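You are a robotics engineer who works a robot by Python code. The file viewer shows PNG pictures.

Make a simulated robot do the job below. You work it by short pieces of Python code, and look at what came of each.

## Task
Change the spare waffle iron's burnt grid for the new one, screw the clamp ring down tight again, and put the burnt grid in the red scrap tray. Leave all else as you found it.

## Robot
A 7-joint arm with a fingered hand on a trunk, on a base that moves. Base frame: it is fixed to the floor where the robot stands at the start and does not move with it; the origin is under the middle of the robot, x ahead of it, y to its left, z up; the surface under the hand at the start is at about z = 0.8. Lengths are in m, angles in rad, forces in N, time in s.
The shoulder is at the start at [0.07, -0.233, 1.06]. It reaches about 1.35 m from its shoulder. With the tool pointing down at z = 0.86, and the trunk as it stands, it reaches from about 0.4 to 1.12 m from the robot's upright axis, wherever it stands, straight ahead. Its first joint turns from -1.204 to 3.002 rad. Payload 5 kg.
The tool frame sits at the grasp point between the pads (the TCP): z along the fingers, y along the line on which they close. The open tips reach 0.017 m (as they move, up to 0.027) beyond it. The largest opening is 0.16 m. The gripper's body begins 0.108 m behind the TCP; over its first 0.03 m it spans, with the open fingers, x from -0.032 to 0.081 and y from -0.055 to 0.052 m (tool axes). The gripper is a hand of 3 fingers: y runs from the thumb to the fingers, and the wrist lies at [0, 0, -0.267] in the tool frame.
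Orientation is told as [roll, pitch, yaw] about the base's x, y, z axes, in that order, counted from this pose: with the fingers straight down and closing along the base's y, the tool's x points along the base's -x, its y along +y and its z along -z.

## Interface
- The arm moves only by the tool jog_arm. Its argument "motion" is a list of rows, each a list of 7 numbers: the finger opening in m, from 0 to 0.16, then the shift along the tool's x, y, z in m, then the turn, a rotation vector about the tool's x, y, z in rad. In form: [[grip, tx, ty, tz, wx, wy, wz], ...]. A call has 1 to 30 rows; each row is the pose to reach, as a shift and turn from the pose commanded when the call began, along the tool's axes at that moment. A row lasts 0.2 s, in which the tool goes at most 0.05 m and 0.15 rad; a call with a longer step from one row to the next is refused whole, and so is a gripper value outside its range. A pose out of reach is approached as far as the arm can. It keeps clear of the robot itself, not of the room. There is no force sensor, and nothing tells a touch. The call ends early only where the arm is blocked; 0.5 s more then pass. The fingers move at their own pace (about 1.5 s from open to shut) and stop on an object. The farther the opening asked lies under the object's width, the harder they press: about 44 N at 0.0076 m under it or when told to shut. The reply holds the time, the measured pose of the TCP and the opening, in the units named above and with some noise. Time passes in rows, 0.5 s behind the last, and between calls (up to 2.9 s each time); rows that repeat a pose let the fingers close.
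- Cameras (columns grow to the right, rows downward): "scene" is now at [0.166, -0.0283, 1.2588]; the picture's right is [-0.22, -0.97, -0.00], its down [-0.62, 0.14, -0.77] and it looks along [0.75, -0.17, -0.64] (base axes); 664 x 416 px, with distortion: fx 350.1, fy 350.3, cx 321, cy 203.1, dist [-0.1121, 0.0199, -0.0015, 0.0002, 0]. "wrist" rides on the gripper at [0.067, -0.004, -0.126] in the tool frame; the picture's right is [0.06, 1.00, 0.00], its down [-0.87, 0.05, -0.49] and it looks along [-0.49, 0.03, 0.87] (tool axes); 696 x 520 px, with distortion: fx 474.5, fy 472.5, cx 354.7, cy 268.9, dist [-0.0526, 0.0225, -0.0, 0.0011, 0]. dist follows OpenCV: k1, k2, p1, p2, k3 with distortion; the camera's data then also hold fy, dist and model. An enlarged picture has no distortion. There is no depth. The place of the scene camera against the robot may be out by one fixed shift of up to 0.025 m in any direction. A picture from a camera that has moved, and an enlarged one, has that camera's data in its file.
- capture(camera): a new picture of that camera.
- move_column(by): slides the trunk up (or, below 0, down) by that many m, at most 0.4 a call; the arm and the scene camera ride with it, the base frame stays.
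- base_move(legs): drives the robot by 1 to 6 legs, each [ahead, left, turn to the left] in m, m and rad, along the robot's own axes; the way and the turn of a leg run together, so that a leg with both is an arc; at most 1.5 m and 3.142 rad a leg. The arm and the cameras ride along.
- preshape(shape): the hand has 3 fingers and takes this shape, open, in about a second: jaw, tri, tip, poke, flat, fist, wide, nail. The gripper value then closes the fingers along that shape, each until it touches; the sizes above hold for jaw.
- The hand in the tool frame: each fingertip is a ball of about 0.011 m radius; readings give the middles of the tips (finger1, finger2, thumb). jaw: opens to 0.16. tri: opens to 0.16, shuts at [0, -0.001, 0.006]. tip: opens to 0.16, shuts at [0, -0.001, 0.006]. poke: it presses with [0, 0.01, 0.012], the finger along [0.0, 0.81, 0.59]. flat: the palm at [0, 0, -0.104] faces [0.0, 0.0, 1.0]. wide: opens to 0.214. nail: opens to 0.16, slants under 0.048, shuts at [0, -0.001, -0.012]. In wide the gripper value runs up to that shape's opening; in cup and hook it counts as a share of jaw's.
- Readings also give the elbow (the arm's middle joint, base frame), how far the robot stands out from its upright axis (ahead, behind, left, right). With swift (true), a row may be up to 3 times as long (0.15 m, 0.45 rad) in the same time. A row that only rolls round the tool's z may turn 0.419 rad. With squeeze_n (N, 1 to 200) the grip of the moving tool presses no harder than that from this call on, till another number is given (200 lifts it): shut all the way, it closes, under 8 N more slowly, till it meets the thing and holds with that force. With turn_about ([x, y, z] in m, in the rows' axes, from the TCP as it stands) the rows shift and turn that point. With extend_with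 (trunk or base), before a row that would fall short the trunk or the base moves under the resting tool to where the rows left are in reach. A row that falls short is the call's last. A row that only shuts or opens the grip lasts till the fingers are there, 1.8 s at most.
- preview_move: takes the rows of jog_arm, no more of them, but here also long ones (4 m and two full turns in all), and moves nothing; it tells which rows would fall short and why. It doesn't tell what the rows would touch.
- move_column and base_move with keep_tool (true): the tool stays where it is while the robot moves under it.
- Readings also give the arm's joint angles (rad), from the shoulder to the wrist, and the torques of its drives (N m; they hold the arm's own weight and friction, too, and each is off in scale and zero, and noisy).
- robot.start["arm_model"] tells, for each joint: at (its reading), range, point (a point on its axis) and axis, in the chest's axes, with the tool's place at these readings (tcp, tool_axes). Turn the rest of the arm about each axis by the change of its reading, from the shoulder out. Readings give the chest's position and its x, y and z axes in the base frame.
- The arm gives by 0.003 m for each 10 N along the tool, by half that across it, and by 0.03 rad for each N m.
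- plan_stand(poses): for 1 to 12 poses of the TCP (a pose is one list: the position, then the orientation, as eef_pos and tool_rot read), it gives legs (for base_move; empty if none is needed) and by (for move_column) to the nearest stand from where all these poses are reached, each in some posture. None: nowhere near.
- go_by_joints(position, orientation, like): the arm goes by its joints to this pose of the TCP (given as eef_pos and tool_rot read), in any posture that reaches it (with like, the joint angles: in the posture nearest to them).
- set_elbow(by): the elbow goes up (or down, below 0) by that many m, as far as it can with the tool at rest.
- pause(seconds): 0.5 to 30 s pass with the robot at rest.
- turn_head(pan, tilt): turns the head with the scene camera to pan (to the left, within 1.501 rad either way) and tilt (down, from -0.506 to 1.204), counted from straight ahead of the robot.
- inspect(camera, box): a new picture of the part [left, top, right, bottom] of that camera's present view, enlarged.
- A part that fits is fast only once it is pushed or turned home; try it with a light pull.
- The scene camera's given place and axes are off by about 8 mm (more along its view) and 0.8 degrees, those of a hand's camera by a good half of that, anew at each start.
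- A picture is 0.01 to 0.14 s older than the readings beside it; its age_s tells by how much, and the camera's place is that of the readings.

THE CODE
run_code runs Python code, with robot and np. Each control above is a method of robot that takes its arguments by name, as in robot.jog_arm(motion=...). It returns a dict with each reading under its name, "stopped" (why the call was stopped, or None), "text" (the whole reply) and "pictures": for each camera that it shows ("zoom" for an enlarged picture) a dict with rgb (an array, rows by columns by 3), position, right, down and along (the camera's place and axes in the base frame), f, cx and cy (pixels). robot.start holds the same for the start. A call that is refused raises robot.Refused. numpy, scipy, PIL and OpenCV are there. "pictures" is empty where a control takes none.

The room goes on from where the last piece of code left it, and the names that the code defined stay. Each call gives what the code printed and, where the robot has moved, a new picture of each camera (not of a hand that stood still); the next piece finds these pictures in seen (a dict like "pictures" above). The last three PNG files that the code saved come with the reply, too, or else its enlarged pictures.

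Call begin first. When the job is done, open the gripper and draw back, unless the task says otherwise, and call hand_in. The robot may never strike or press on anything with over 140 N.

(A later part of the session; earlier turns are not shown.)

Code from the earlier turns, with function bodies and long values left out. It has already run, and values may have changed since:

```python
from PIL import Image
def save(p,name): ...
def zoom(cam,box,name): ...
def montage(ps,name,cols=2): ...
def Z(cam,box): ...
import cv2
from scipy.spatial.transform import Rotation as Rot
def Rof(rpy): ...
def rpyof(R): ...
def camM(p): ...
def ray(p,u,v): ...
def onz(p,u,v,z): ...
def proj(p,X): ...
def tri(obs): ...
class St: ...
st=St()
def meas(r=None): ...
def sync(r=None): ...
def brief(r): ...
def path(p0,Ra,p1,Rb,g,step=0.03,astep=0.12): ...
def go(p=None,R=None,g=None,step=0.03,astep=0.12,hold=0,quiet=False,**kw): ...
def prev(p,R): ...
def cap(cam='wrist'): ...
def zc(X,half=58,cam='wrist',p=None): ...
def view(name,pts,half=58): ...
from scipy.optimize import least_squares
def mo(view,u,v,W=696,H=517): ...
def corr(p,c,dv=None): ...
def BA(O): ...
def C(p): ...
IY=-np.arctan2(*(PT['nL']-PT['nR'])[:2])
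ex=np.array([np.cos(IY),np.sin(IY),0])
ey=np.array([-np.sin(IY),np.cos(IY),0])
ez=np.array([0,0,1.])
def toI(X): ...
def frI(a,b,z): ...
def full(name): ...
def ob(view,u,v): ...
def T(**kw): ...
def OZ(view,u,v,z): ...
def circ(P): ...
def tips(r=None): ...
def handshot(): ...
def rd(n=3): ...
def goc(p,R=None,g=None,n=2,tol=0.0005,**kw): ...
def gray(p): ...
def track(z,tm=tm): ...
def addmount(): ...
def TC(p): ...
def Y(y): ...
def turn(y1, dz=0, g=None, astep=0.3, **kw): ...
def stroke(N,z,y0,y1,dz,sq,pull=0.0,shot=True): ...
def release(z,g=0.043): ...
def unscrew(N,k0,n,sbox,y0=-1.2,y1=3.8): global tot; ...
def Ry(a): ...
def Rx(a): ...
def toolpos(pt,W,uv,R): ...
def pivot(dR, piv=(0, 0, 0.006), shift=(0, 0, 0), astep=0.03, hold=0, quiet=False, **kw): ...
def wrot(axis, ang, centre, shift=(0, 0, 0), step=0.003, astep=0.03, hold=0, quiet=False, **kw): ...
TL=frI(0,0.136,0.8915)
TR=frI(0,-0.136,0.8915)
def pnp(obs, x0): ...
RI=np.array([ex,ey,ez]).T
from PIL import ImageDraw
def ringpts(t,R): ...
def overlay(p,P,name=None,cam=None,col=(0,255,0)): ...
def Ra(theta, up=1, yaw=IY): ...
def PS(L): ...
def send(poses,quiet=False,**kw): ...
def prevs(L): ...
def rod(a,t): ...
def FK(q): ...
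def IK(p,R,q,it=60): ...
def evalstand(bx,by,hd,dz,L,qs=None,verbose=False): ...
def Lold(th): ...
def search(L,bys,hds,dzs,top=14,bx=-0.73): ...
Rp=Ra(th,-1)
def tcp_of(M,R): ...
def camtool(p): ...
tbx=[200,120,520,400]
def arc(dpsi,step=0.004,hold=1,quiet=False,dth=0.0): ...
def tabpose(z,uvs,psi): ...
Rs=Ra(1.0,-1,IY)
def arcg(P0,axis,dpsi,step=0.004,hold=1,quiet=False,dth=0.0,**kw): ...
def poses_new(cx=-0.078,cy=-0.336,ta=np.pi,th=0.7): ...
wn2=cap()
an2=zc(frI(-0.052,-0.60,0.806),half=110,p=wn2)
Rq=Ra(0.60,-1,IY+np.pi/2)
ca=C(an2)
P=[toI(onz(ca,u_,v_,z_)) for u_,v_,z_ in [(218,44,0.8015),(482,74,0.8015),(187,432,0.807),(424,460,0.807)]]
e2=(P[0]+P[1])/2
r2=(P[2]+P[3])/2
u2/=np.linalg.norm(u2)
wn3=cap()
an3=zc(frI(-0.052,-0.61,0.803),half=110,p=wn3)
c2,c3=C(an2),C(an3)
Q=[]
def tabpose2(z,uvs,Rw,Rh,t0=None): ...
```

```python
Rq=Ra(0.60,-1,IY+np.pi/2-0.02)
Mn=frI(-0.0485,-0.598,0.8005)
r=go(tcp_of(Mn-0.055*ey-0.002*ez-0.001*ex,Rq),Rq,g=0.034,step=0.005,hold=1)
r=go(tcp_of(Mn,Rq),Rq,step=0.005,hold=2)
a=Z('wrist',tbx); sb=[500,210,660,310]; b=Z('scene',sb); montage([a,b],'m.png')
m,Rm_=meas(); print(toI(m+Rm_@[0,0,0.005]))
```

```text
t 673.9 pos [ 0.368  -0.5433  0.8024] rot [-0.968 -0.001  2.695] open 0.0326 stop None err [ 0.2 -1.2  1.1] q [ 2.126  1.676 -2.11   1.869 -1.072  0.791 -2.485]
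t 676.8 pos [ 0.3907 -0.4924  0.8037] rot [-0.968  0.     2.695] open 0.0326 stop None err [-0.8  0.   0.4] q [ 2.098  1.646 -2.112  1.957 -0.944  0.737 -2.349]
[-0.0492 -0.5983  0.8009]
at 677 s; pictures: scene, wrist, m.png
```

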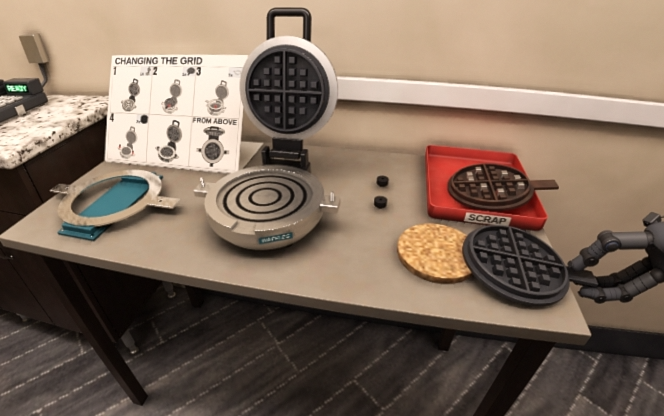

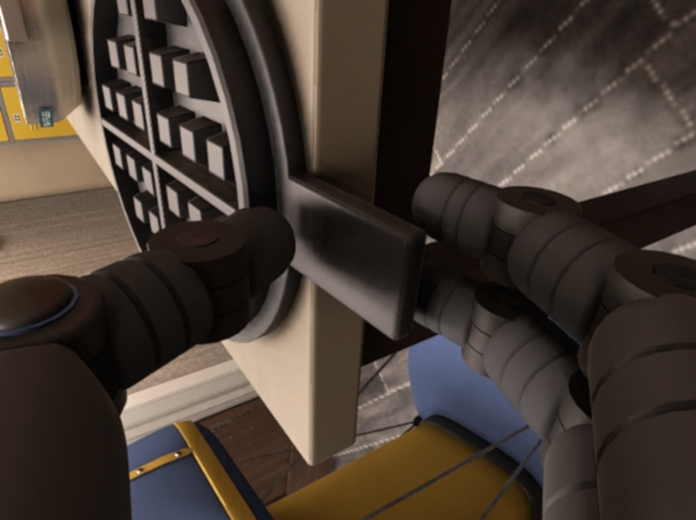

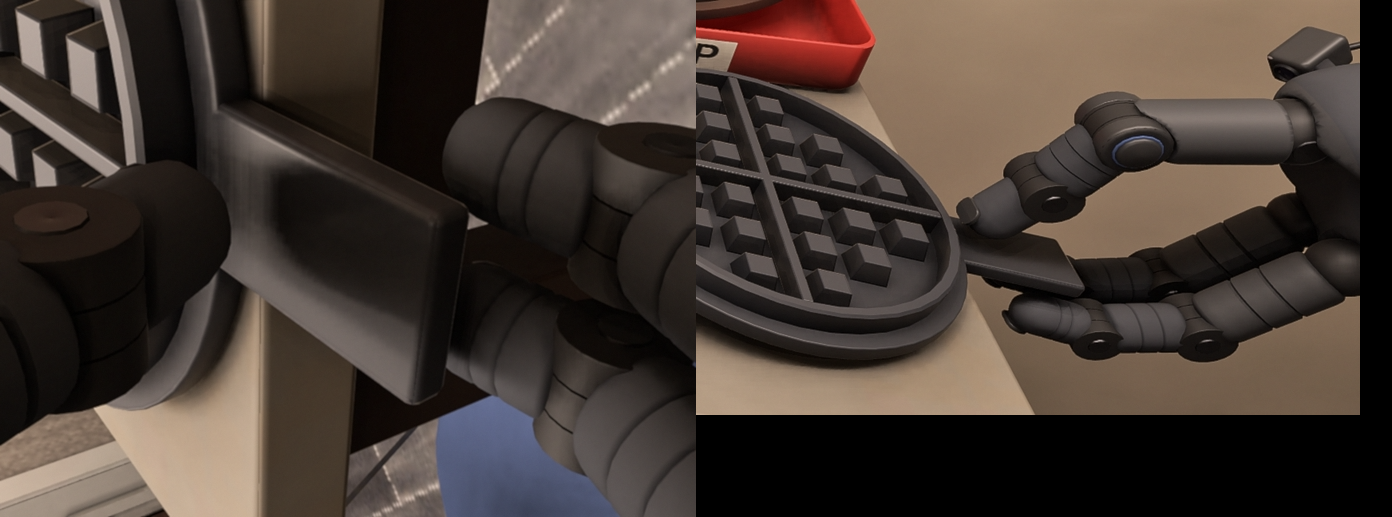

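```python
def Rgrid(psi,yaw): return Rot.from_euler('z',yaw).as_matrix()@Rot.from_euler('y',psi).as_matrix()
t,R_,res=tabpose2(a,[(446,211),(417,405),(469,212),(442,398),(220,103),(217,268)],Rgrid(-0.11,IY+np.pi/2),Rq)
print(res)
for nm,p in [('f1',[0.015,0.028,0.006]),('f2',[-0.015,0.028,0.006]),('th',[0,-0.028,0.005]),('mid',[0,0,0.005])]:
    print(nm,(R_.T@(np.array(p)-t)).round(4))
print(Rot.from_matrix((Rq.T@Rgrid(-0.11,IY+np.pi/2)).T@R_).as_rotvec())
```

```text
[-3.1  4.4 -3.6  2.9  5.9 -5.5  0.9 -3.6  0.3  3.1 -0.5 -1.4]
f1 [-0.1361 -0.0159 -0.0265]
f2 [-0.1357  0.0141 -0.0278]
th [-0.101   0.0005  0.0166]
mid [-0.1188 -0.0002 -0.0049]
[ 0.0404  0.0186 -0.0059]
at 677 s; pictures: none, as the robot has not moved
```

```python
go(st.p+[0,0,0.0012]-0.001*ey,quiet=True)
r=go(g=0.0,squeeze_n=8); print(tips())
a=Z('wrist',tbx)
ax=Rot.from_euler('z',-0.02).as_matrix()@(-ex)
r=arcg(frI(-0.046,-0.413,0.819),ax,0.10,step=0.003,hold=0)
P1=frI(-0.045,-0.387,0.819)
r=arcg(P1,ax,0.25,step=0.004,dth=0.05)
b=Z('wrist',tbx); sb=[400,130,664,295]; c=Z('scene',sb); montage([a,b,c],'m.png'); print(toI(st.p))
```

```text
t 678.8 pos [ 0.3887 -0.4934  0.8053] rot [-0.97  -0.001  2.697] open 0.0102 stop None err [-2.4 -0.1  0.8] q [ 2.098  1.648 -2.11   1.957 -0.944  0.738 -2.351]
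[[ 0.0149  0.0159  0.0067]
 [-0.0152  0.0163  0.0078]
 [ 0.     -0.0175  0.0042]]
t 680.6 pos [ 0.3888 -0.4959  0.8221] rot [-0.97   0.001  2.695] open 0.0102 stop None err [-1.9 -1.8 -1.1] q [ 2.105  1.651 -2.075  1.958 -0.977  0.75  -2.34 ]
t 683.8 pos [ 0.3919 -0.4884  0.8777] rot [-0.917  0.001  2.694] open 0.0102 stop None err [-1.9 -0.7  1.7] q [ 2.135  1.625 -1.969  1.984 -1.082  0.74  -2.272]
[-0.0485 -0.5968  0.876 ]
at 684 s; pictures: scene, wrist, m.png
```

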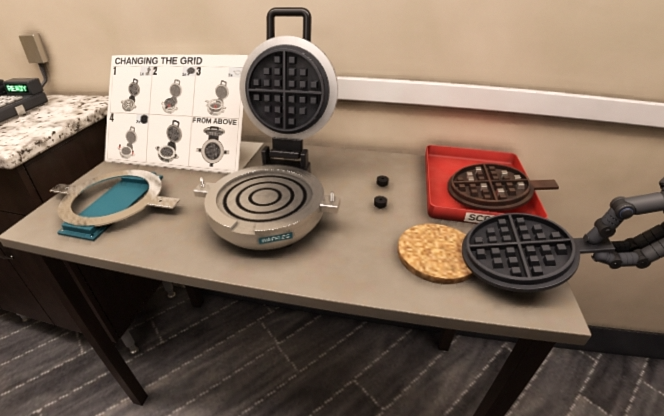

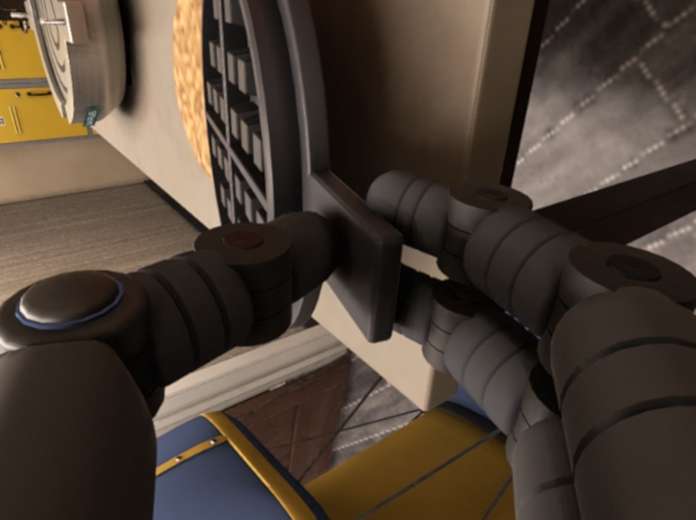

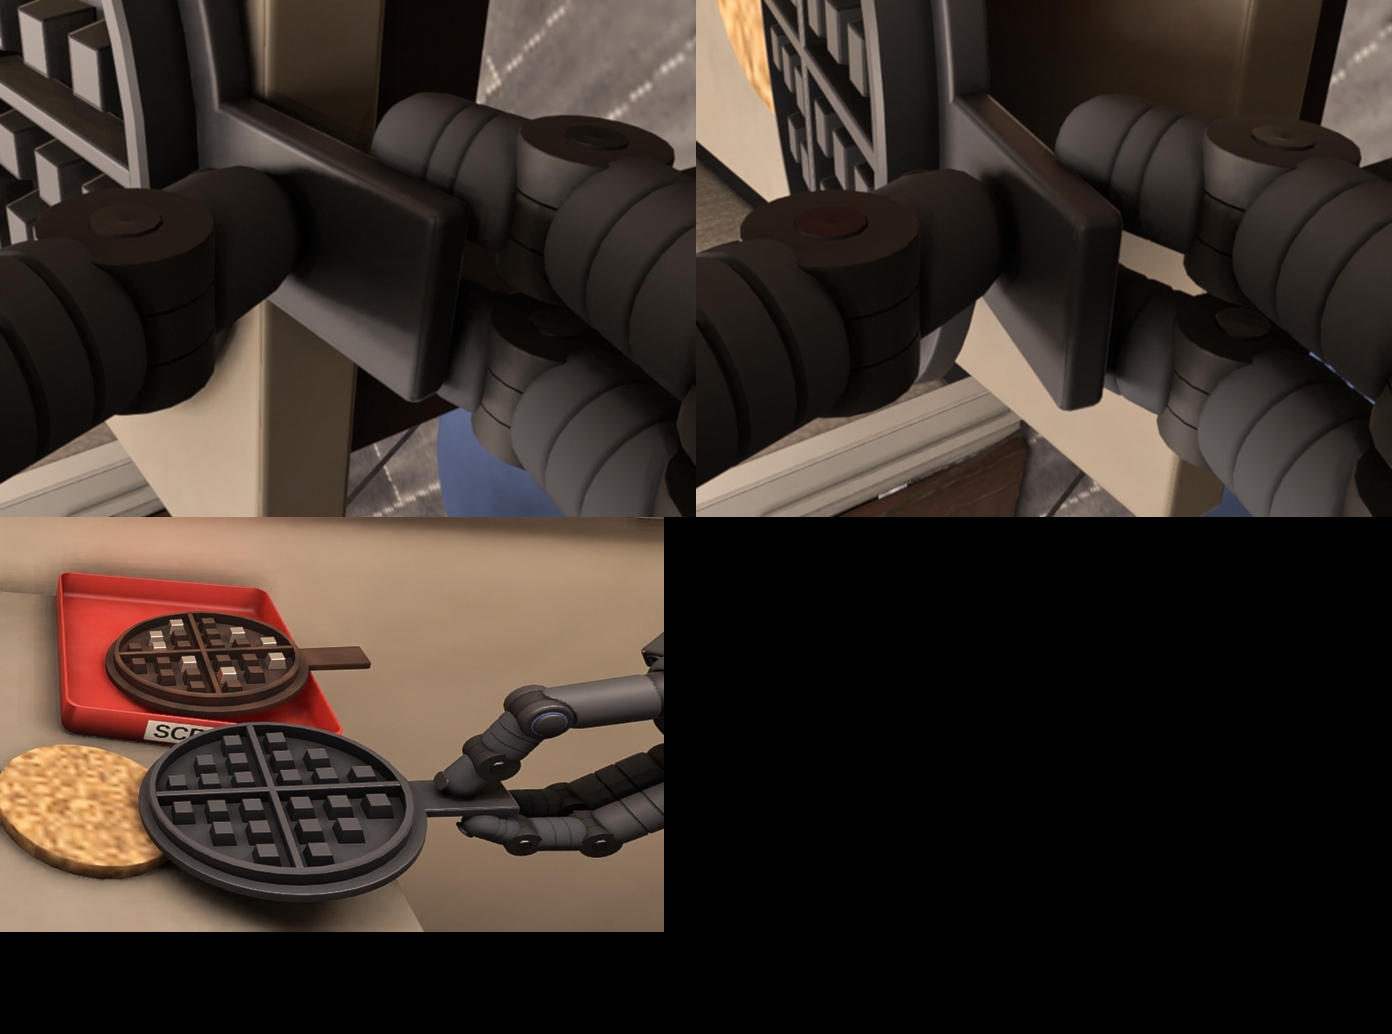

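```python
r=arcg(P1,ax,0.22,step=0.004,dth=0.05,squeeze_n=14); print(tips())
a=Z('wrist',tbx); b=Z('scene',sb)
r=arcg(P1,ax,0.30,step=0.004,dth=0.05); print(tips())
c=Z('wrist',tbx); d=Z('scene',sb); montage([a,b,c,d],'m.png'); print(toI(st.p))
```

```text
t 686.5 pos [ 0.4008 -0.4725  0.9202] rot [-0.872  0.004  2.692] open 0.0077 stop None err [-0.3 -0.1  0.4] q [ 2.159  1.585 -1.895  2.011 -1.14   0.728 -2.199]
[[ 0.015   0.012   0.006 ]
 [-0.0153  0.012   0.0057]
 [ 0.0001 -0.014   0.0037]]
t 690.0 pos [ 0.4163 -0.439   0.9724] rot [-0.822  0.     2.692] open 0.0069 stop None err [-1.  -0.4  0.9] q [ 2.128  1.515 -1.773  2.044 -1.168  0.716 -2.079]
[[ 0.015   0.012   0.006 ]
 [-0.0146  0.0119  0.0053]
 [ 0.0001 -0.014   0.0037]]
[-0.0474 -0.5425  0.9715]
at 690 s; pictures: scene, wrist, m.png
```

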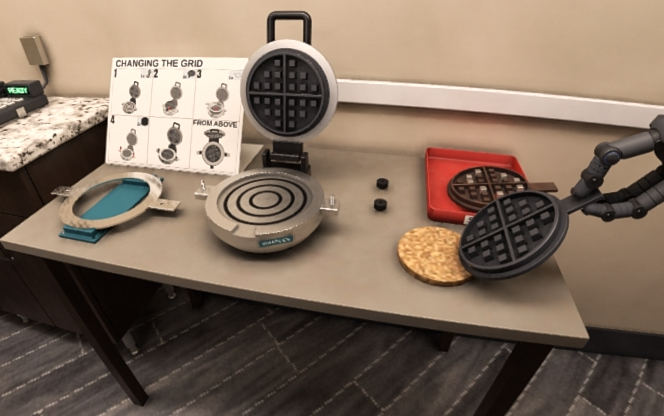

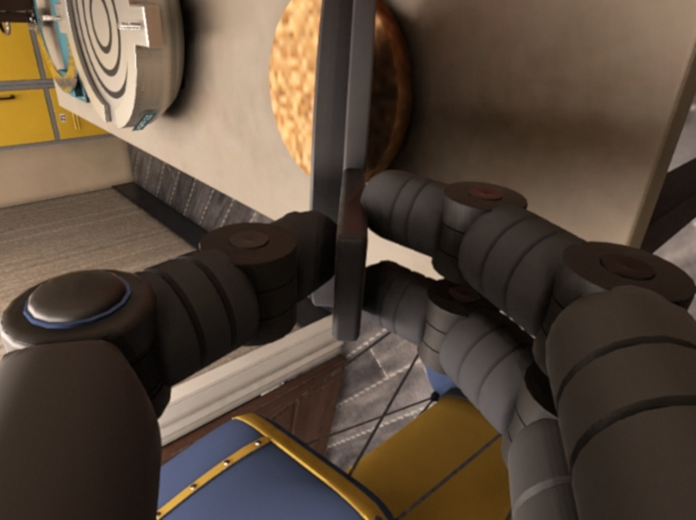

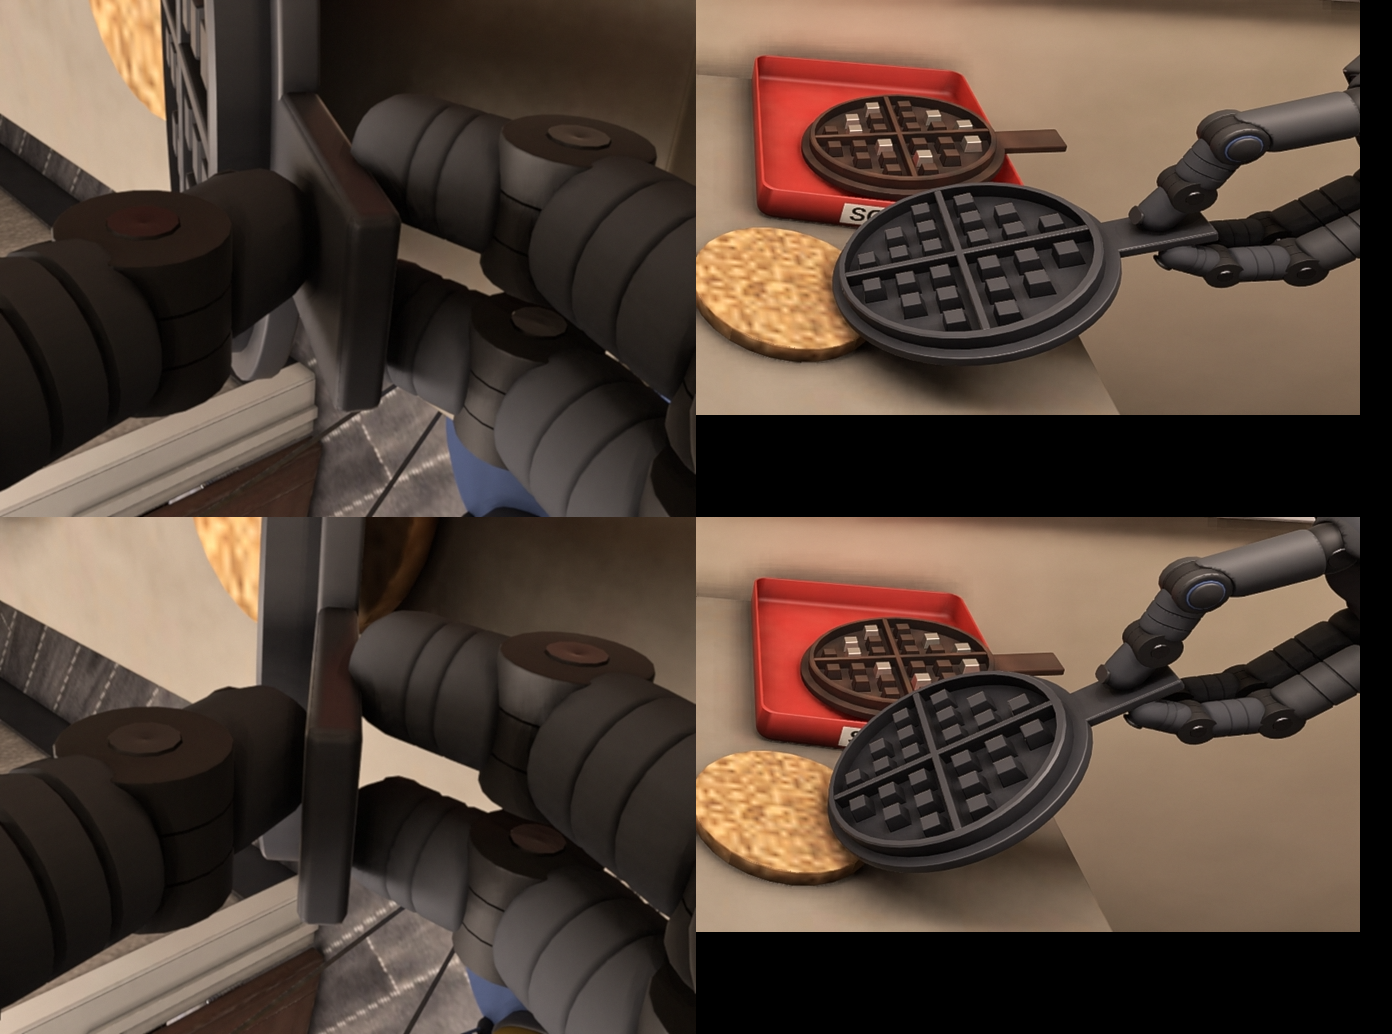

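```python
r=go(g=0.0,squeeze_n=28,hold=2)
r=arcg(P1,ax,0.36,step=0.004,dth=0.25); print(tips())
a=Z('wrist',tbx); sb=[380,60,664,295]; b=Z('scene',sb)
r=go(st.p+[0,0,0.02],step=0.003,hold=1)
r=go(st.p+[0,0,0.04],step=0.005,hold=2)
c=Z('wrist',tbx); d=Z('scene',sb); montage([a,b,c,d],'m.png'); print(toI(st.p),rpyof(st.R))
```

```text
t 690.7 pos [ 0.4164 -0.4388  0.9723] rot [-0.822  0.     2.692] open 0.0069 stop None err [-0.9 -0.2  0.8] q [ 2.128  1.515 -1.773  2.044 -1.168  0.716 -2.077]
t 695.0 pos [ 0.444  -0.383   1.0172] rot [-0.567  0.003  2.692] open 0.0063 stop None err [-0.6 -1.4  0.9] q [ 2.183  1.29  -1.696  2.066 -1.347  0.628 -1.929]
[[ 0.0151  0.0111  0.0053]
 [-0.0153  0.0113  0.0048]
 [-0.0008 -0.0127  0.0041]]
t 697.0 pos [ 0.4431 -0.3819  1.0366] rot [-0.566  0.003  2.693] open 0.0063 stop None err [-1.5 -0.3  0.3] q [ 2.201  1.279 -1.686  2.056 -1.37   0.646 -1.925]
t 699.2 pos [ 0.4445 -0.3841  1.0758] rot [-0.564  0.001  2.694] open 0.0059 stop None err [-0.1 -2.5 -0.5] q [ 2.44   1.237 -1.916  2.021 -1.328  0.719 -1.92 ]
[-0.0461 -0.4793  1.0763] [-0.5708  0.      2.6949]
at 699 s; pictures: scene, wrist, m.png
```

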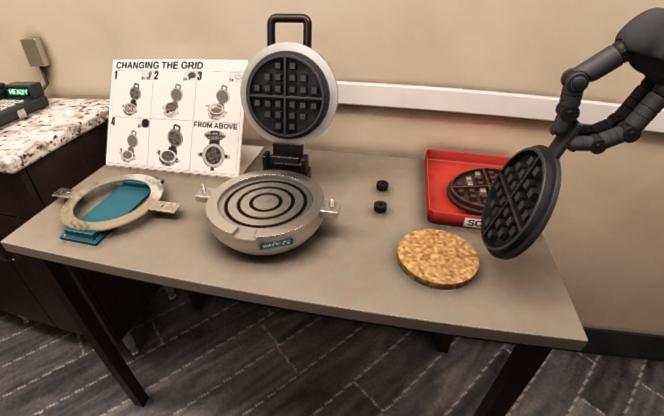

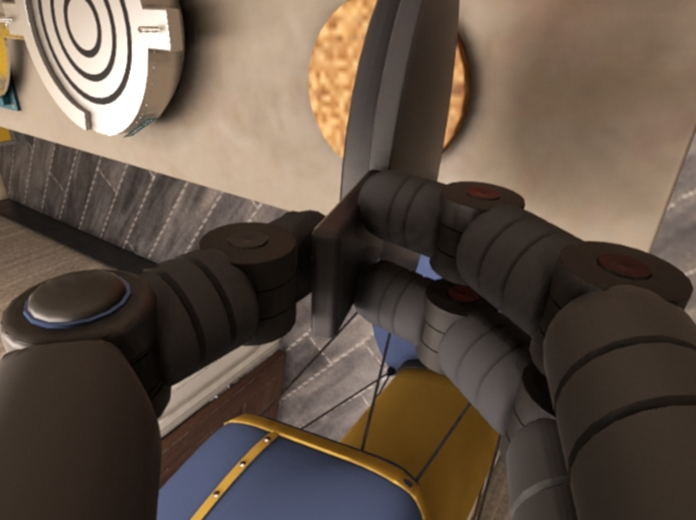

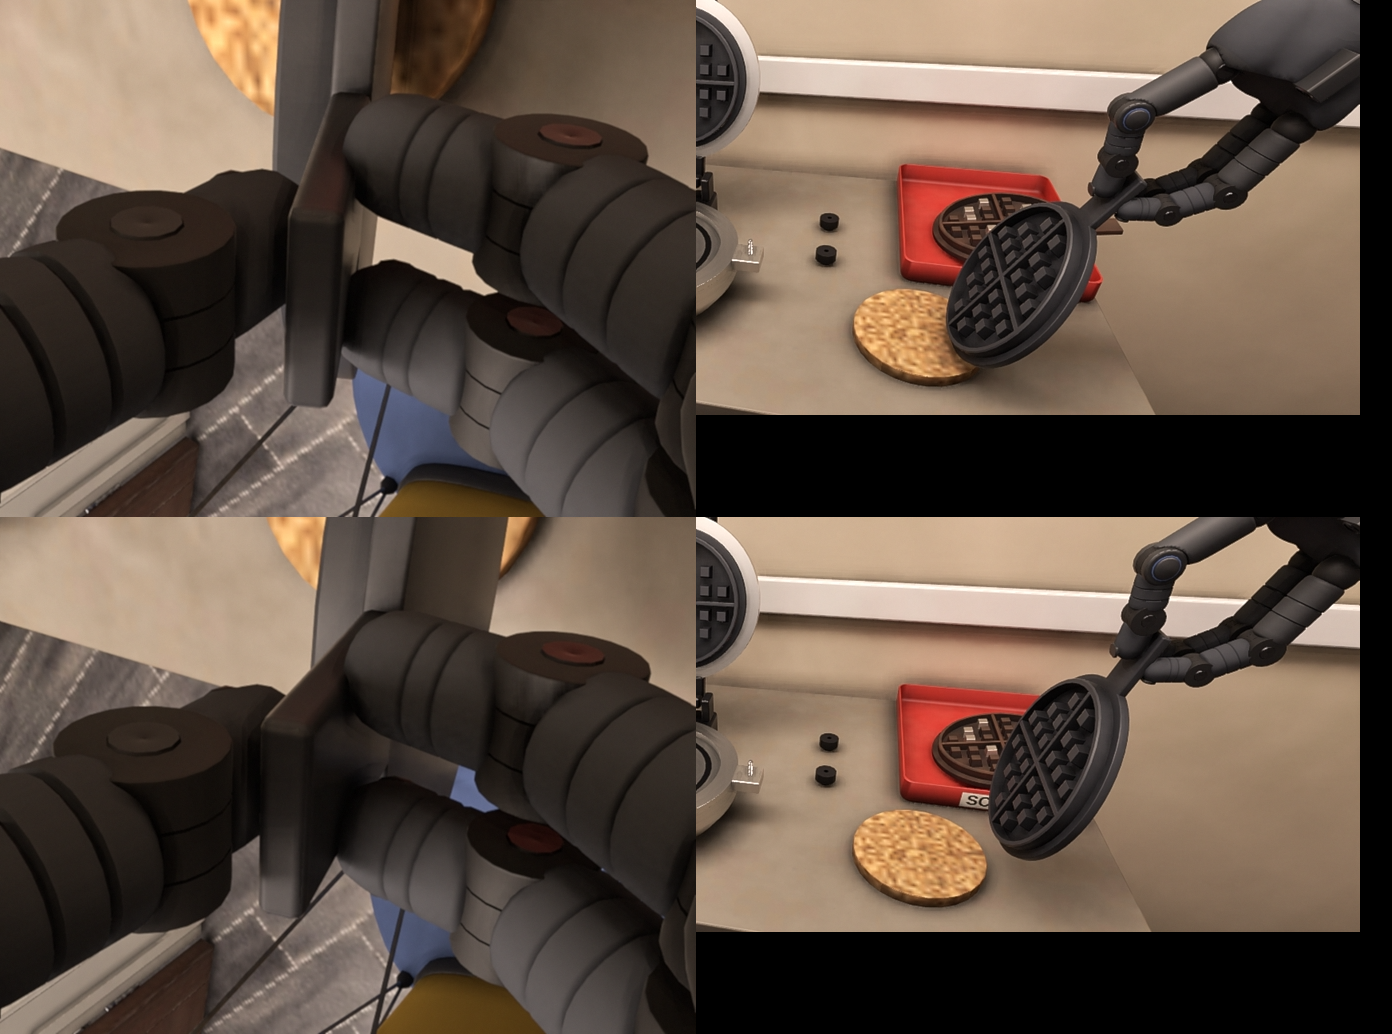

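```python
W=[(frI(-0.03,-0.42,1.11),Ra(1.0,-1,IY+1.0)),(frI(-0.035,-0.33,1.118),Ra(1.0,-1,IY+0.4)),(frI(-0.05,-0.22,1.12),Rs),(frI(-0.04,0,1.12),Rs)]
print(prevs(W+[(frI(-0.04,0,1.06),Rp),(frI(-0.128,0,0.868),Rp),(frI(-0.18,0,0.868),Rp)]))
L=[]
for p,R in W:
    r=go(p,R,step=0.008,astep=0.04,hold=1); L.append(Z('wrist',tbx))
montage(L,'m.png')
```

```text
every row is in reach
fingertips at the last pose, as now bent (base frame): [[0.512, 0.097, 0.855], [0.525, 0.124, 0.855], [0.532, 0.104, 0.875]]
t 702.4 pos [ 0.4823 -0.3357  1.1109] rot [-0.573 -0.002  2.143] open 0.0057 stop None err [-1.5 -1.4  0.9] q [ 2.457  1.164 -1.829  2.157 -1.26   0.442 -1.189]
t 706.2 pos [ 0.5153 -0.2512  1.1208] rot [-0.57   0.004  1.547] open 0.0055 stop None err [-1.2 -0.9  2.8] q [ 2.569  0.843 -1.92   2.248 -1.283  0.229 -0.339]
t 709.5 pos [ 0.5471 -0.1463  1.1192] rot [-0.572  0.001  1.144] open 0.0056 stop None err [-1.3 -2.3 -0.8] q [ 2.639  0.445 -2.012  2.164 -1.271  0.271  0.251]
t 715.7 pos [0.6475 0.0498 1.1195] rot [-0.572  0.003  1.144] open 0.0054 stop None err [-1.  -2.4 -0.5] q [ 2.539  0.07  -1.955  1.815 -1.257  0.325  0.307]
at 716 s; pictures: scene, wrist, m.png
```

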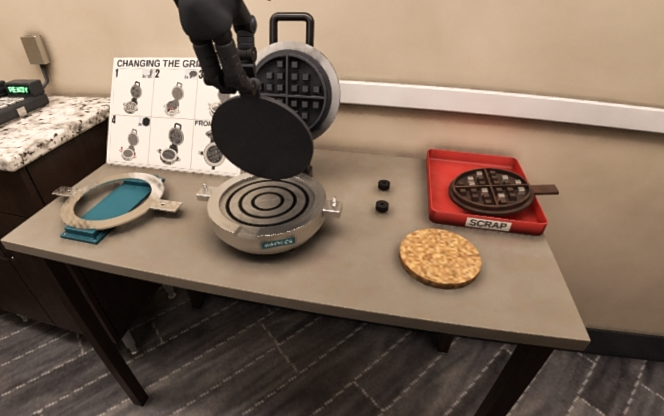

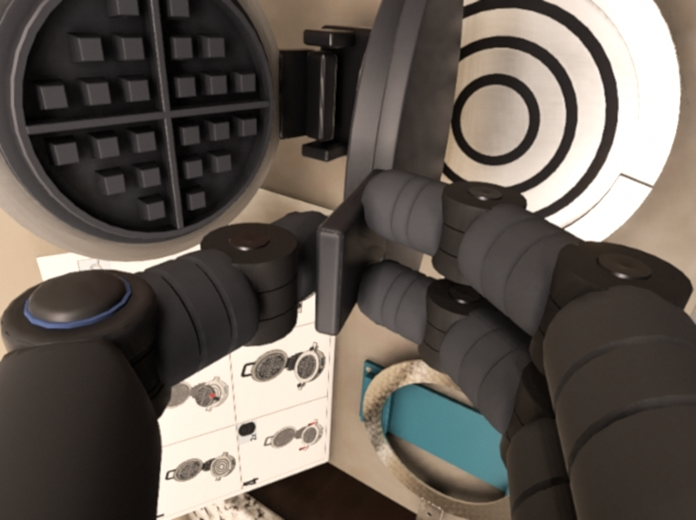

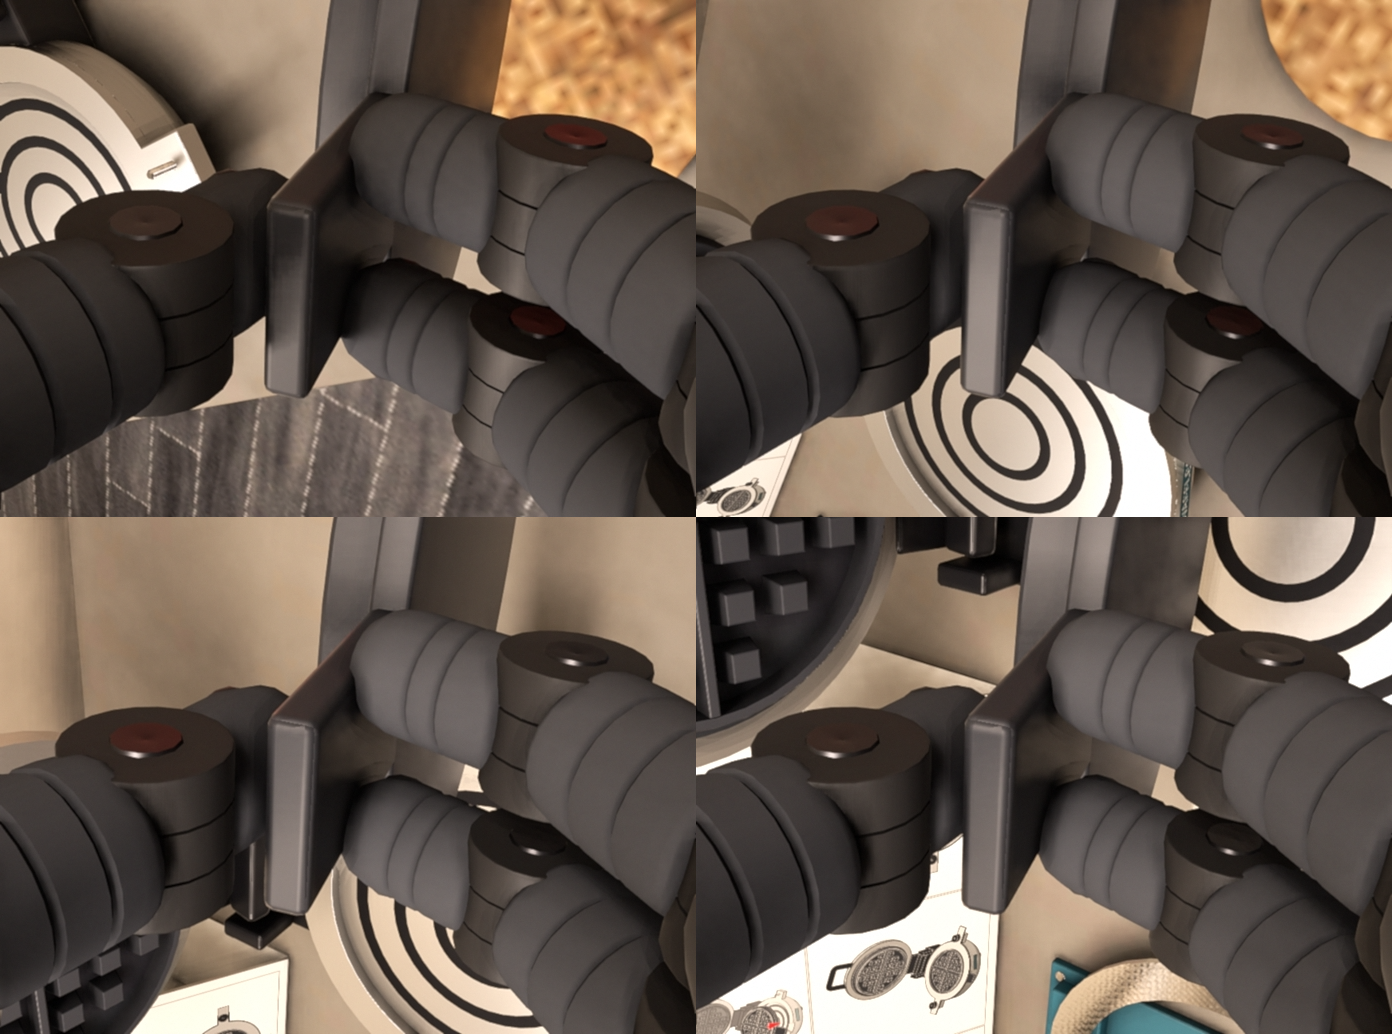

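```python
r=go(frI(-0.038,0.002,1.10),Rp,step=0.006,astep=0.03,hold=1)
r=go(frI(-0.038,0.002,1.07),Rp,step=0.005,hold=2)
w=cap(); s=cap('scene')
pts=np.vstack([[frI(rr*np.cos(t_),rr*np.sin(t_),0.871) for t_ in np.linspace(0,2*np.pi,90)] for rr in (0.0952,0.117)]+[[TL,TR]])
a=Z('wrist',[400,0,696,221]); b=Z('scene',[185,130,350,260]); c=Z('wrist',tbx)
montage([overlay(w,pts,cam=C(w)),overlay(a,pts,cam=C(a)),c,b],'m.png')
```

```text
t 718.2 pos [0.6516 0.0518 1.1003] rot [-0.874  0.     1.145] open 0.0054 stop None err [ 0.4 -1.4  0.3] q [ 2.618 -0.038 -2.042  1.972 -1.213  0.052  0.529]
t 719.9 pos [0.6512 0.0528 1.0694] rot [-0.874  0.002  1.144] open 0.0055 stop None err [ 0.  -0.4 -0.6] q [ 2.587 -0.059 -2.056  1.995 -1.21   0.014  0.572]
at 720 s; pictures: scene, wrist, m.png
```

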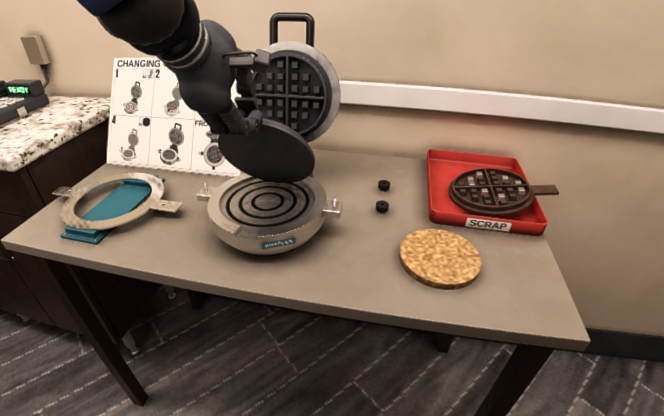

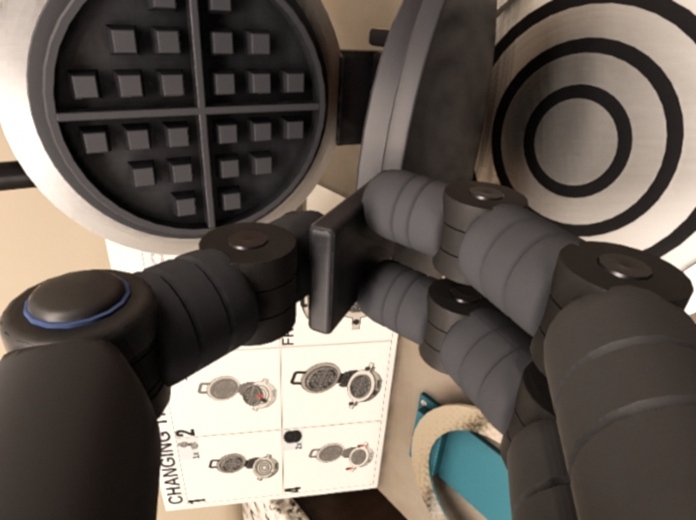

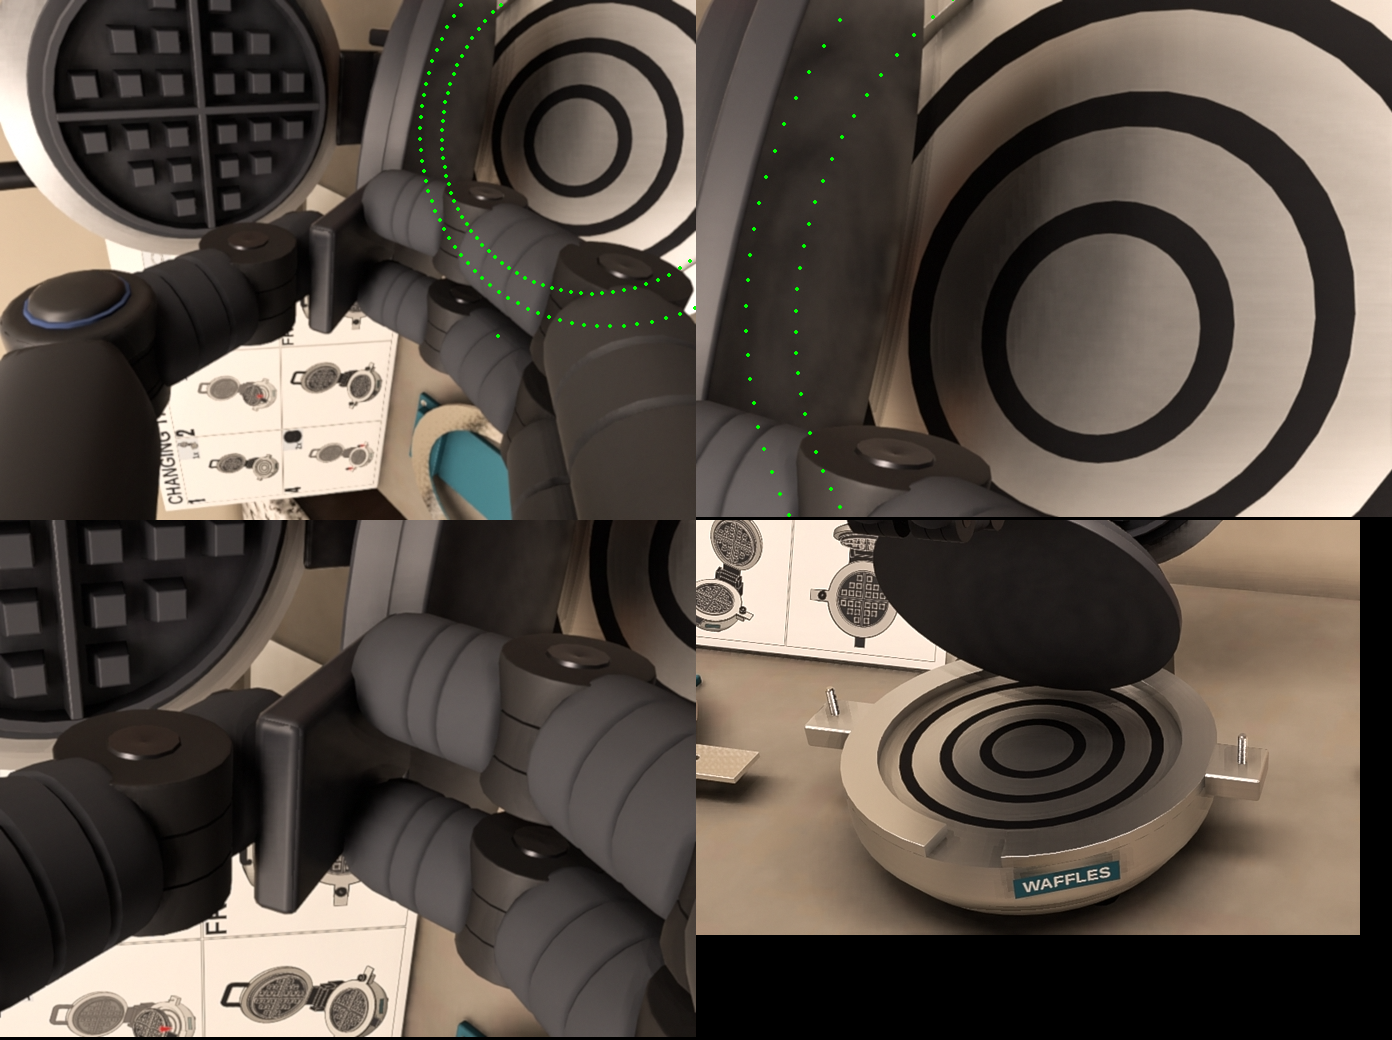

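```python
def fitc(P):
    P=np.array(P)[:,:2]; A=np.c_[2*P,np.ones(len(P))]; x=np.linalg.lstsq(A,(P**2).sum(1),rcond=None)[0]; r_=np.sqrt(x[2]+x[0]**2+x[1]**2)
    return x[:2],r_,np.std(np.linalg.norm(P-x[:2],axis=1))
def radial_edge(img,c,r0,r1,angs,sign=1):
    g=cv2.GaussianBlur(img.astype(np.float32).mean(2),(0,0),1.0); out=[]
    for t_ in angs:
        rr=np.arange(r0,r1,0.5); u_=c[0]+rr*np.cos(t_); v_=c[1]+rr*np.sin(t_)
        ok=(u_>1)&(u_<g.shape[1]-2)&(v_>1)&(v_<g.shape[0]-2); u_,v_=u_[ok],v_[ok]
        if len(u_)<6: continue
        val=cv2.remap(g,u_.astype(np.float32)[None],v_.astype(np.float32)[None],cv2.INTER_LINEAR)[0]
        d=np.gradient(np.log(val+10))*sign; k=np.argmax(d); out.append((u_[k],v_[k]))
    return np.array(out)
E=radial_edge(a['rgb'],(411,331),105,150,np.linspace(0,2*np.pi,40))
print('wrist ring',fitc([toI(onz(C(a),u_,v_,0.864)) for u_,v_ in E]))
# scene: calibrate by the studs and the inner ring
Es=radial_edge(b['rgb'],(337,228),24,60,np.linspace(0,2*np.pi,40))
print('scene studs',toI(onz(b,135,170,0.8915)),toI(onz(b,547,216,0.8915)),'ring',toI(onz(b,337,228,0.864)))
Ed=radial_edge(b['rgb'],(335,70),70,190,np.radians(np.r_[np.linspace(-5,20,5),np.linspace(95,185,16)]))
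im=Image.fromarray(b['rgb'].copy()); d_=ImageDraw.Draw(im)
for u_,v_ in Ed: d_.ellipse([u_-1.5,v_-1.5,u_+1.5,v_+1.5],fill=(0,255,0))
im.save('m.png'); print(Ed.round())
```

```text
wrist ring (array([-0.0019,  0.0001]), np.float64(0.03354556874278371), np.float64(6.887687537433562e-05))
scene studs [0.0145 0.1467 0.8915] [ 0.0183 -0.1383  0.8915] ring [0.0147 0.0043 0.864 ]
[[469.  58.]
 [478.  73.]
 [484.  90.]
 [484. 106.]
 [482. 123.]
 [325. 186.]
 [316. 167.]
 [309. 157.]
 [291. 173.]
 [275. 178.]
 [282. 146.]
 [272. 142.]
 [263. 138.]
 [253. 132.]
 [243. 125.]
 [232. 118.]
 [221. 109.]
 [209.  99.]
 [198.  87.]
 [188.  73.]
 [180.  56.]]
at 720 s; pictures: m.png
```

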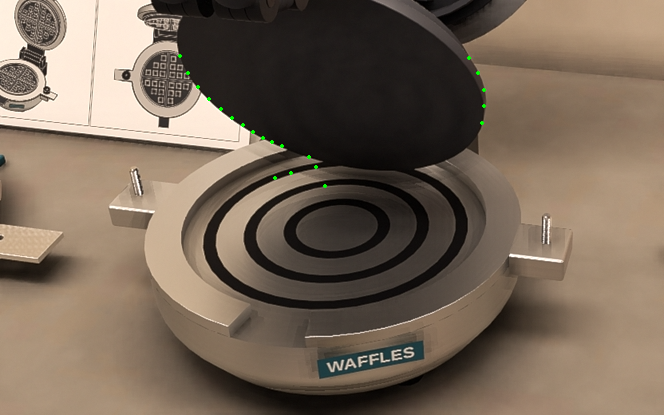

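```python
off=frI(-0.0019,0.0001,0)-frI(0,0,0)
def shiftcam(p,d): q=dict(p); q['position']=np.array(p['position'])+d; return q
def fs(d):
    q=shiftcam(b,d)
    return np.r_[proj(q,TL+off)[0]-(135,170),proj(q,TR+off)[0]-(547,216),proj(q,frI(0,0,0.864)+off)[0]-(336,227)]
sol=least_squares(fs,np.zeros(3),x_scale=.001); bq=shiftcam(b,sol.x); print(sol.x,sol.fun.round(1))
m,Rm_=meas(); Mm=m+Rm_@[0,0,0.005]
def gpose(x):
    psi,al,rp,ro=x
    R=RI@Rot.from_euler('y',psi).as_matrix()@Rot.from_euler('z',al).as_matrix()@Rot.from_euler('x',ro).as_matrix()
    return Mm+R@np.array([rp,0,0.0033]),R   # origin: centre at the tab's top plane
th_=np.linspace(0,2*np.pi,720)
def circ3(t,R,rr,z): return t+np.c_[rr*np.cos(th_),rr*np.sin(th_),np.full(720,z)]@R.T
def dist(cam,P,uv):
    q=proj(cam,P); return np.array([np.min(np.linalg.norm(q-p,axis=1)) for p in np.array(uv,float)])
Sb=list(Ed[10:])+[(309,157),(400,170),(440,164),(482,123)]
Wb=[(229,0),(224,80),(218,150),(205,250),(187,340),(168,420)]
def f(x):
    t,R=gpose(x); B=circ3(t,R,0.0935,-0.0072)
    return np.r_[dist(bq,B,Sb),dist(C(a),B,Wb)*0.5,(x[2]-0.120)/0.002,x[3]/0.03]
sol=least_squares(f,[1.02,0,0.12,0],x_scale=[.01,.01,.001,.01]); print(sol.x,sol.fun.round(1))
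t,R=gpose(sol.x); print('M',toI(Mm),'centre',toI(t),'far',toI(t+R@[0.0935,0,-0.0072]))
```

```text
[ 0.0118  0.0023 -0.0194] [-0.3 -2.1 -0.8  1.2  1.1  0.8]
[1.109  0.0094 0.121  0.0005] [0.7 0.4 0.4 0.2 0.6 0.5 0.2 0.5 0.7 0.7 1.3 0.4 0.2 2.2 3.  0.3 0.8 0.3 0.8 0.4 0.6 0.5 0. ]
M [-0.034   0.0017  1.0662] centre [0.0229 0.0028 0.9593] far [0.0581 0.0037 0.8724]
at 720 s; pictures: none, as the robot has not moved
```

```python
r=go(st.p+0.016*ex-0.003*ey,step=0.004,hold=1)
r=go(st.p-0.010*ez-0.002*ex,step=0.002,hold=1)
P2=frI(0.074,0,0.866)
r=arcg(P2,ey,-0.25,step=0.004)
ib=[185,130,350,260]; b1=Z('scene',ib); c1=Z('wrist',tbx)
r=arcg(P2,ey,-0.30,step=0.004,squeeze_n=14)
b=Z('scene',ib); c=Z('wrist',tbx); w=cap()
montage([c1,b1,c,b],'m.png'); m,Rm_=meas(); Mm=m+Rm_@[0,0,0.005]; print(toI(Mm))
```

```text
t 721.3 pos [0.6641 0.0429 1.0709] rot [-0.874  0.002  1.144] open 0.0055 stop None err [-0.4 -0.9  0.9] q [ 2.578 -0.047 -2.075  1.979 -1.197  0.002  0.545]
t 722.9 pos [0.6626 0.0437 1.0599] rot [-0.875 -0.001  1.144] open 0.0055 stop None err [-0.1 -0.9 -0.1] q [ 2.571 -0.052 -2.079  1.991 -1.197 -0.012  0.564]
t 726.1 pos [0.6224 0.0629 1.0321] rot [-0.874  0.001  1.144] open 0.0065 stop None err [ 0.  -0.1  1.3] q [ 2.574 -0.093 -2.042  2.068 -1.22  -0.017  0.679]
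t 729.6 pos [0.5847 0.08   0.9807] rot [-0.871  0.001  1.146] open 0.0064 stop None err [ 0.2 -0.2 -1.9] q [ 2.553 -0.166 -2.028  2.142 -1.23  -0.044  0.824]
[-0.1058 -0.0011  0.9775]
at 730 s; pictures: scene, wrist, m.png
```

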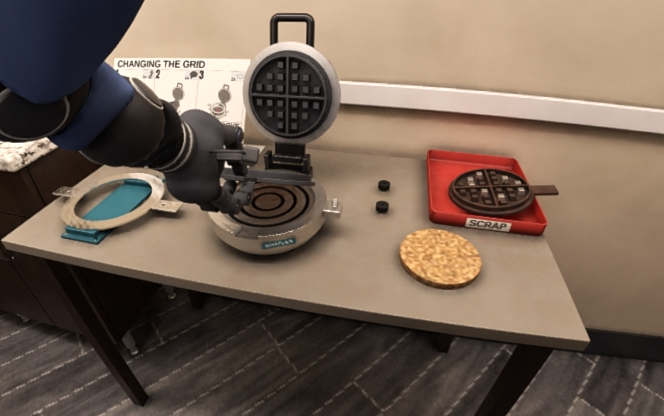

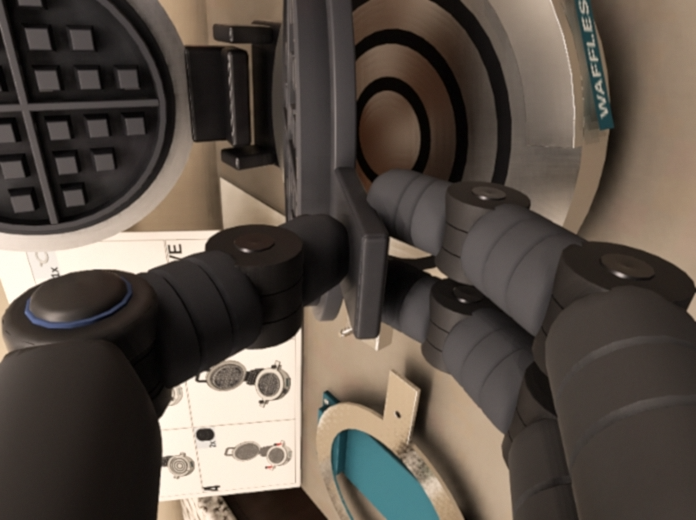

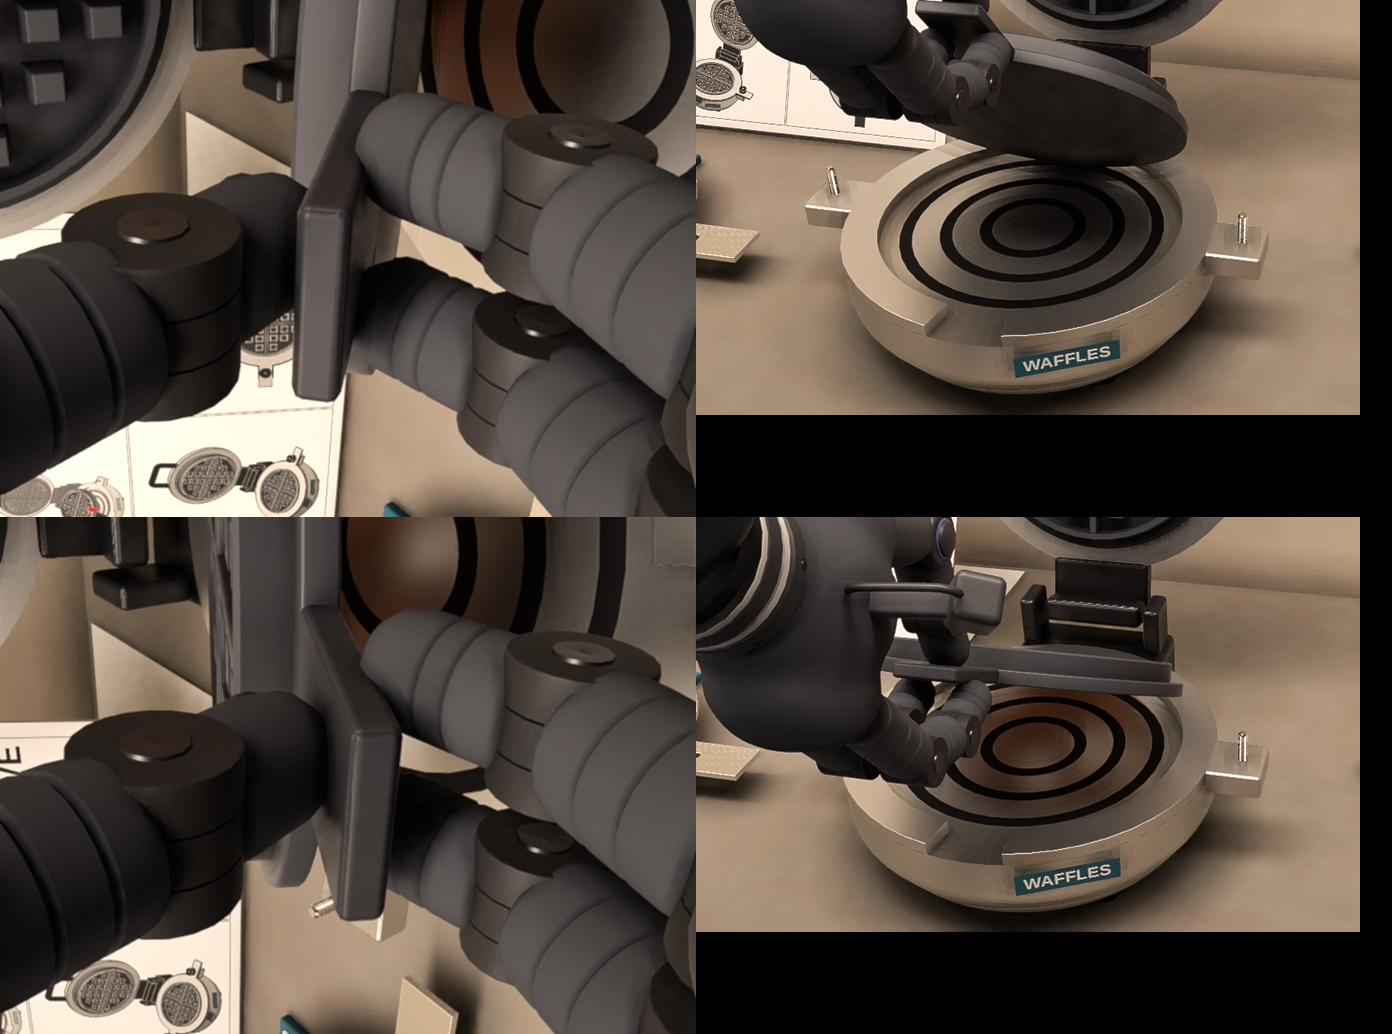

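```python
r=go(st.p+0.008*ex+0.0008*ey,step=0.003,quiet=True)
P2=frI(0.082,0,0.866)
r=arcg(P2,ey,-0.36,step=0.004,hold=2)
b=Z('scene',ib); c=Z('wrist',tbx); w=cap(); a=Z('wrist',[200,0,520,240])
pts=np.vstack([[frI(rr*np.cos(t_),rr*np.sin(t_),0.871)+off for t_ in np.linspace(0,2*np.pi,120)] for rr in (0.0952,0.117)])
montage([c,b,overlay(w,pts,cam=C(w)),overlay(a,pts,cam=C(a))],'m.png'); m,Rm_=meas(); Mm=m+Rm_@[0,0,0.005]; print(toI(Mm))
```

```text
t 735.8 pos [0.566  0.0888 0.9098] rot [-0.876  0.002  1.144] open 0.0055 stop None err [-0.3 -0.5 -2.2] q [ 2.457 -0.255 -2.047  2.176 -1.272 -0.131  0.962]
[-0.1264 -0.0008  0.9066]
at 736 s; pictures: scene, wrist, m.png
```

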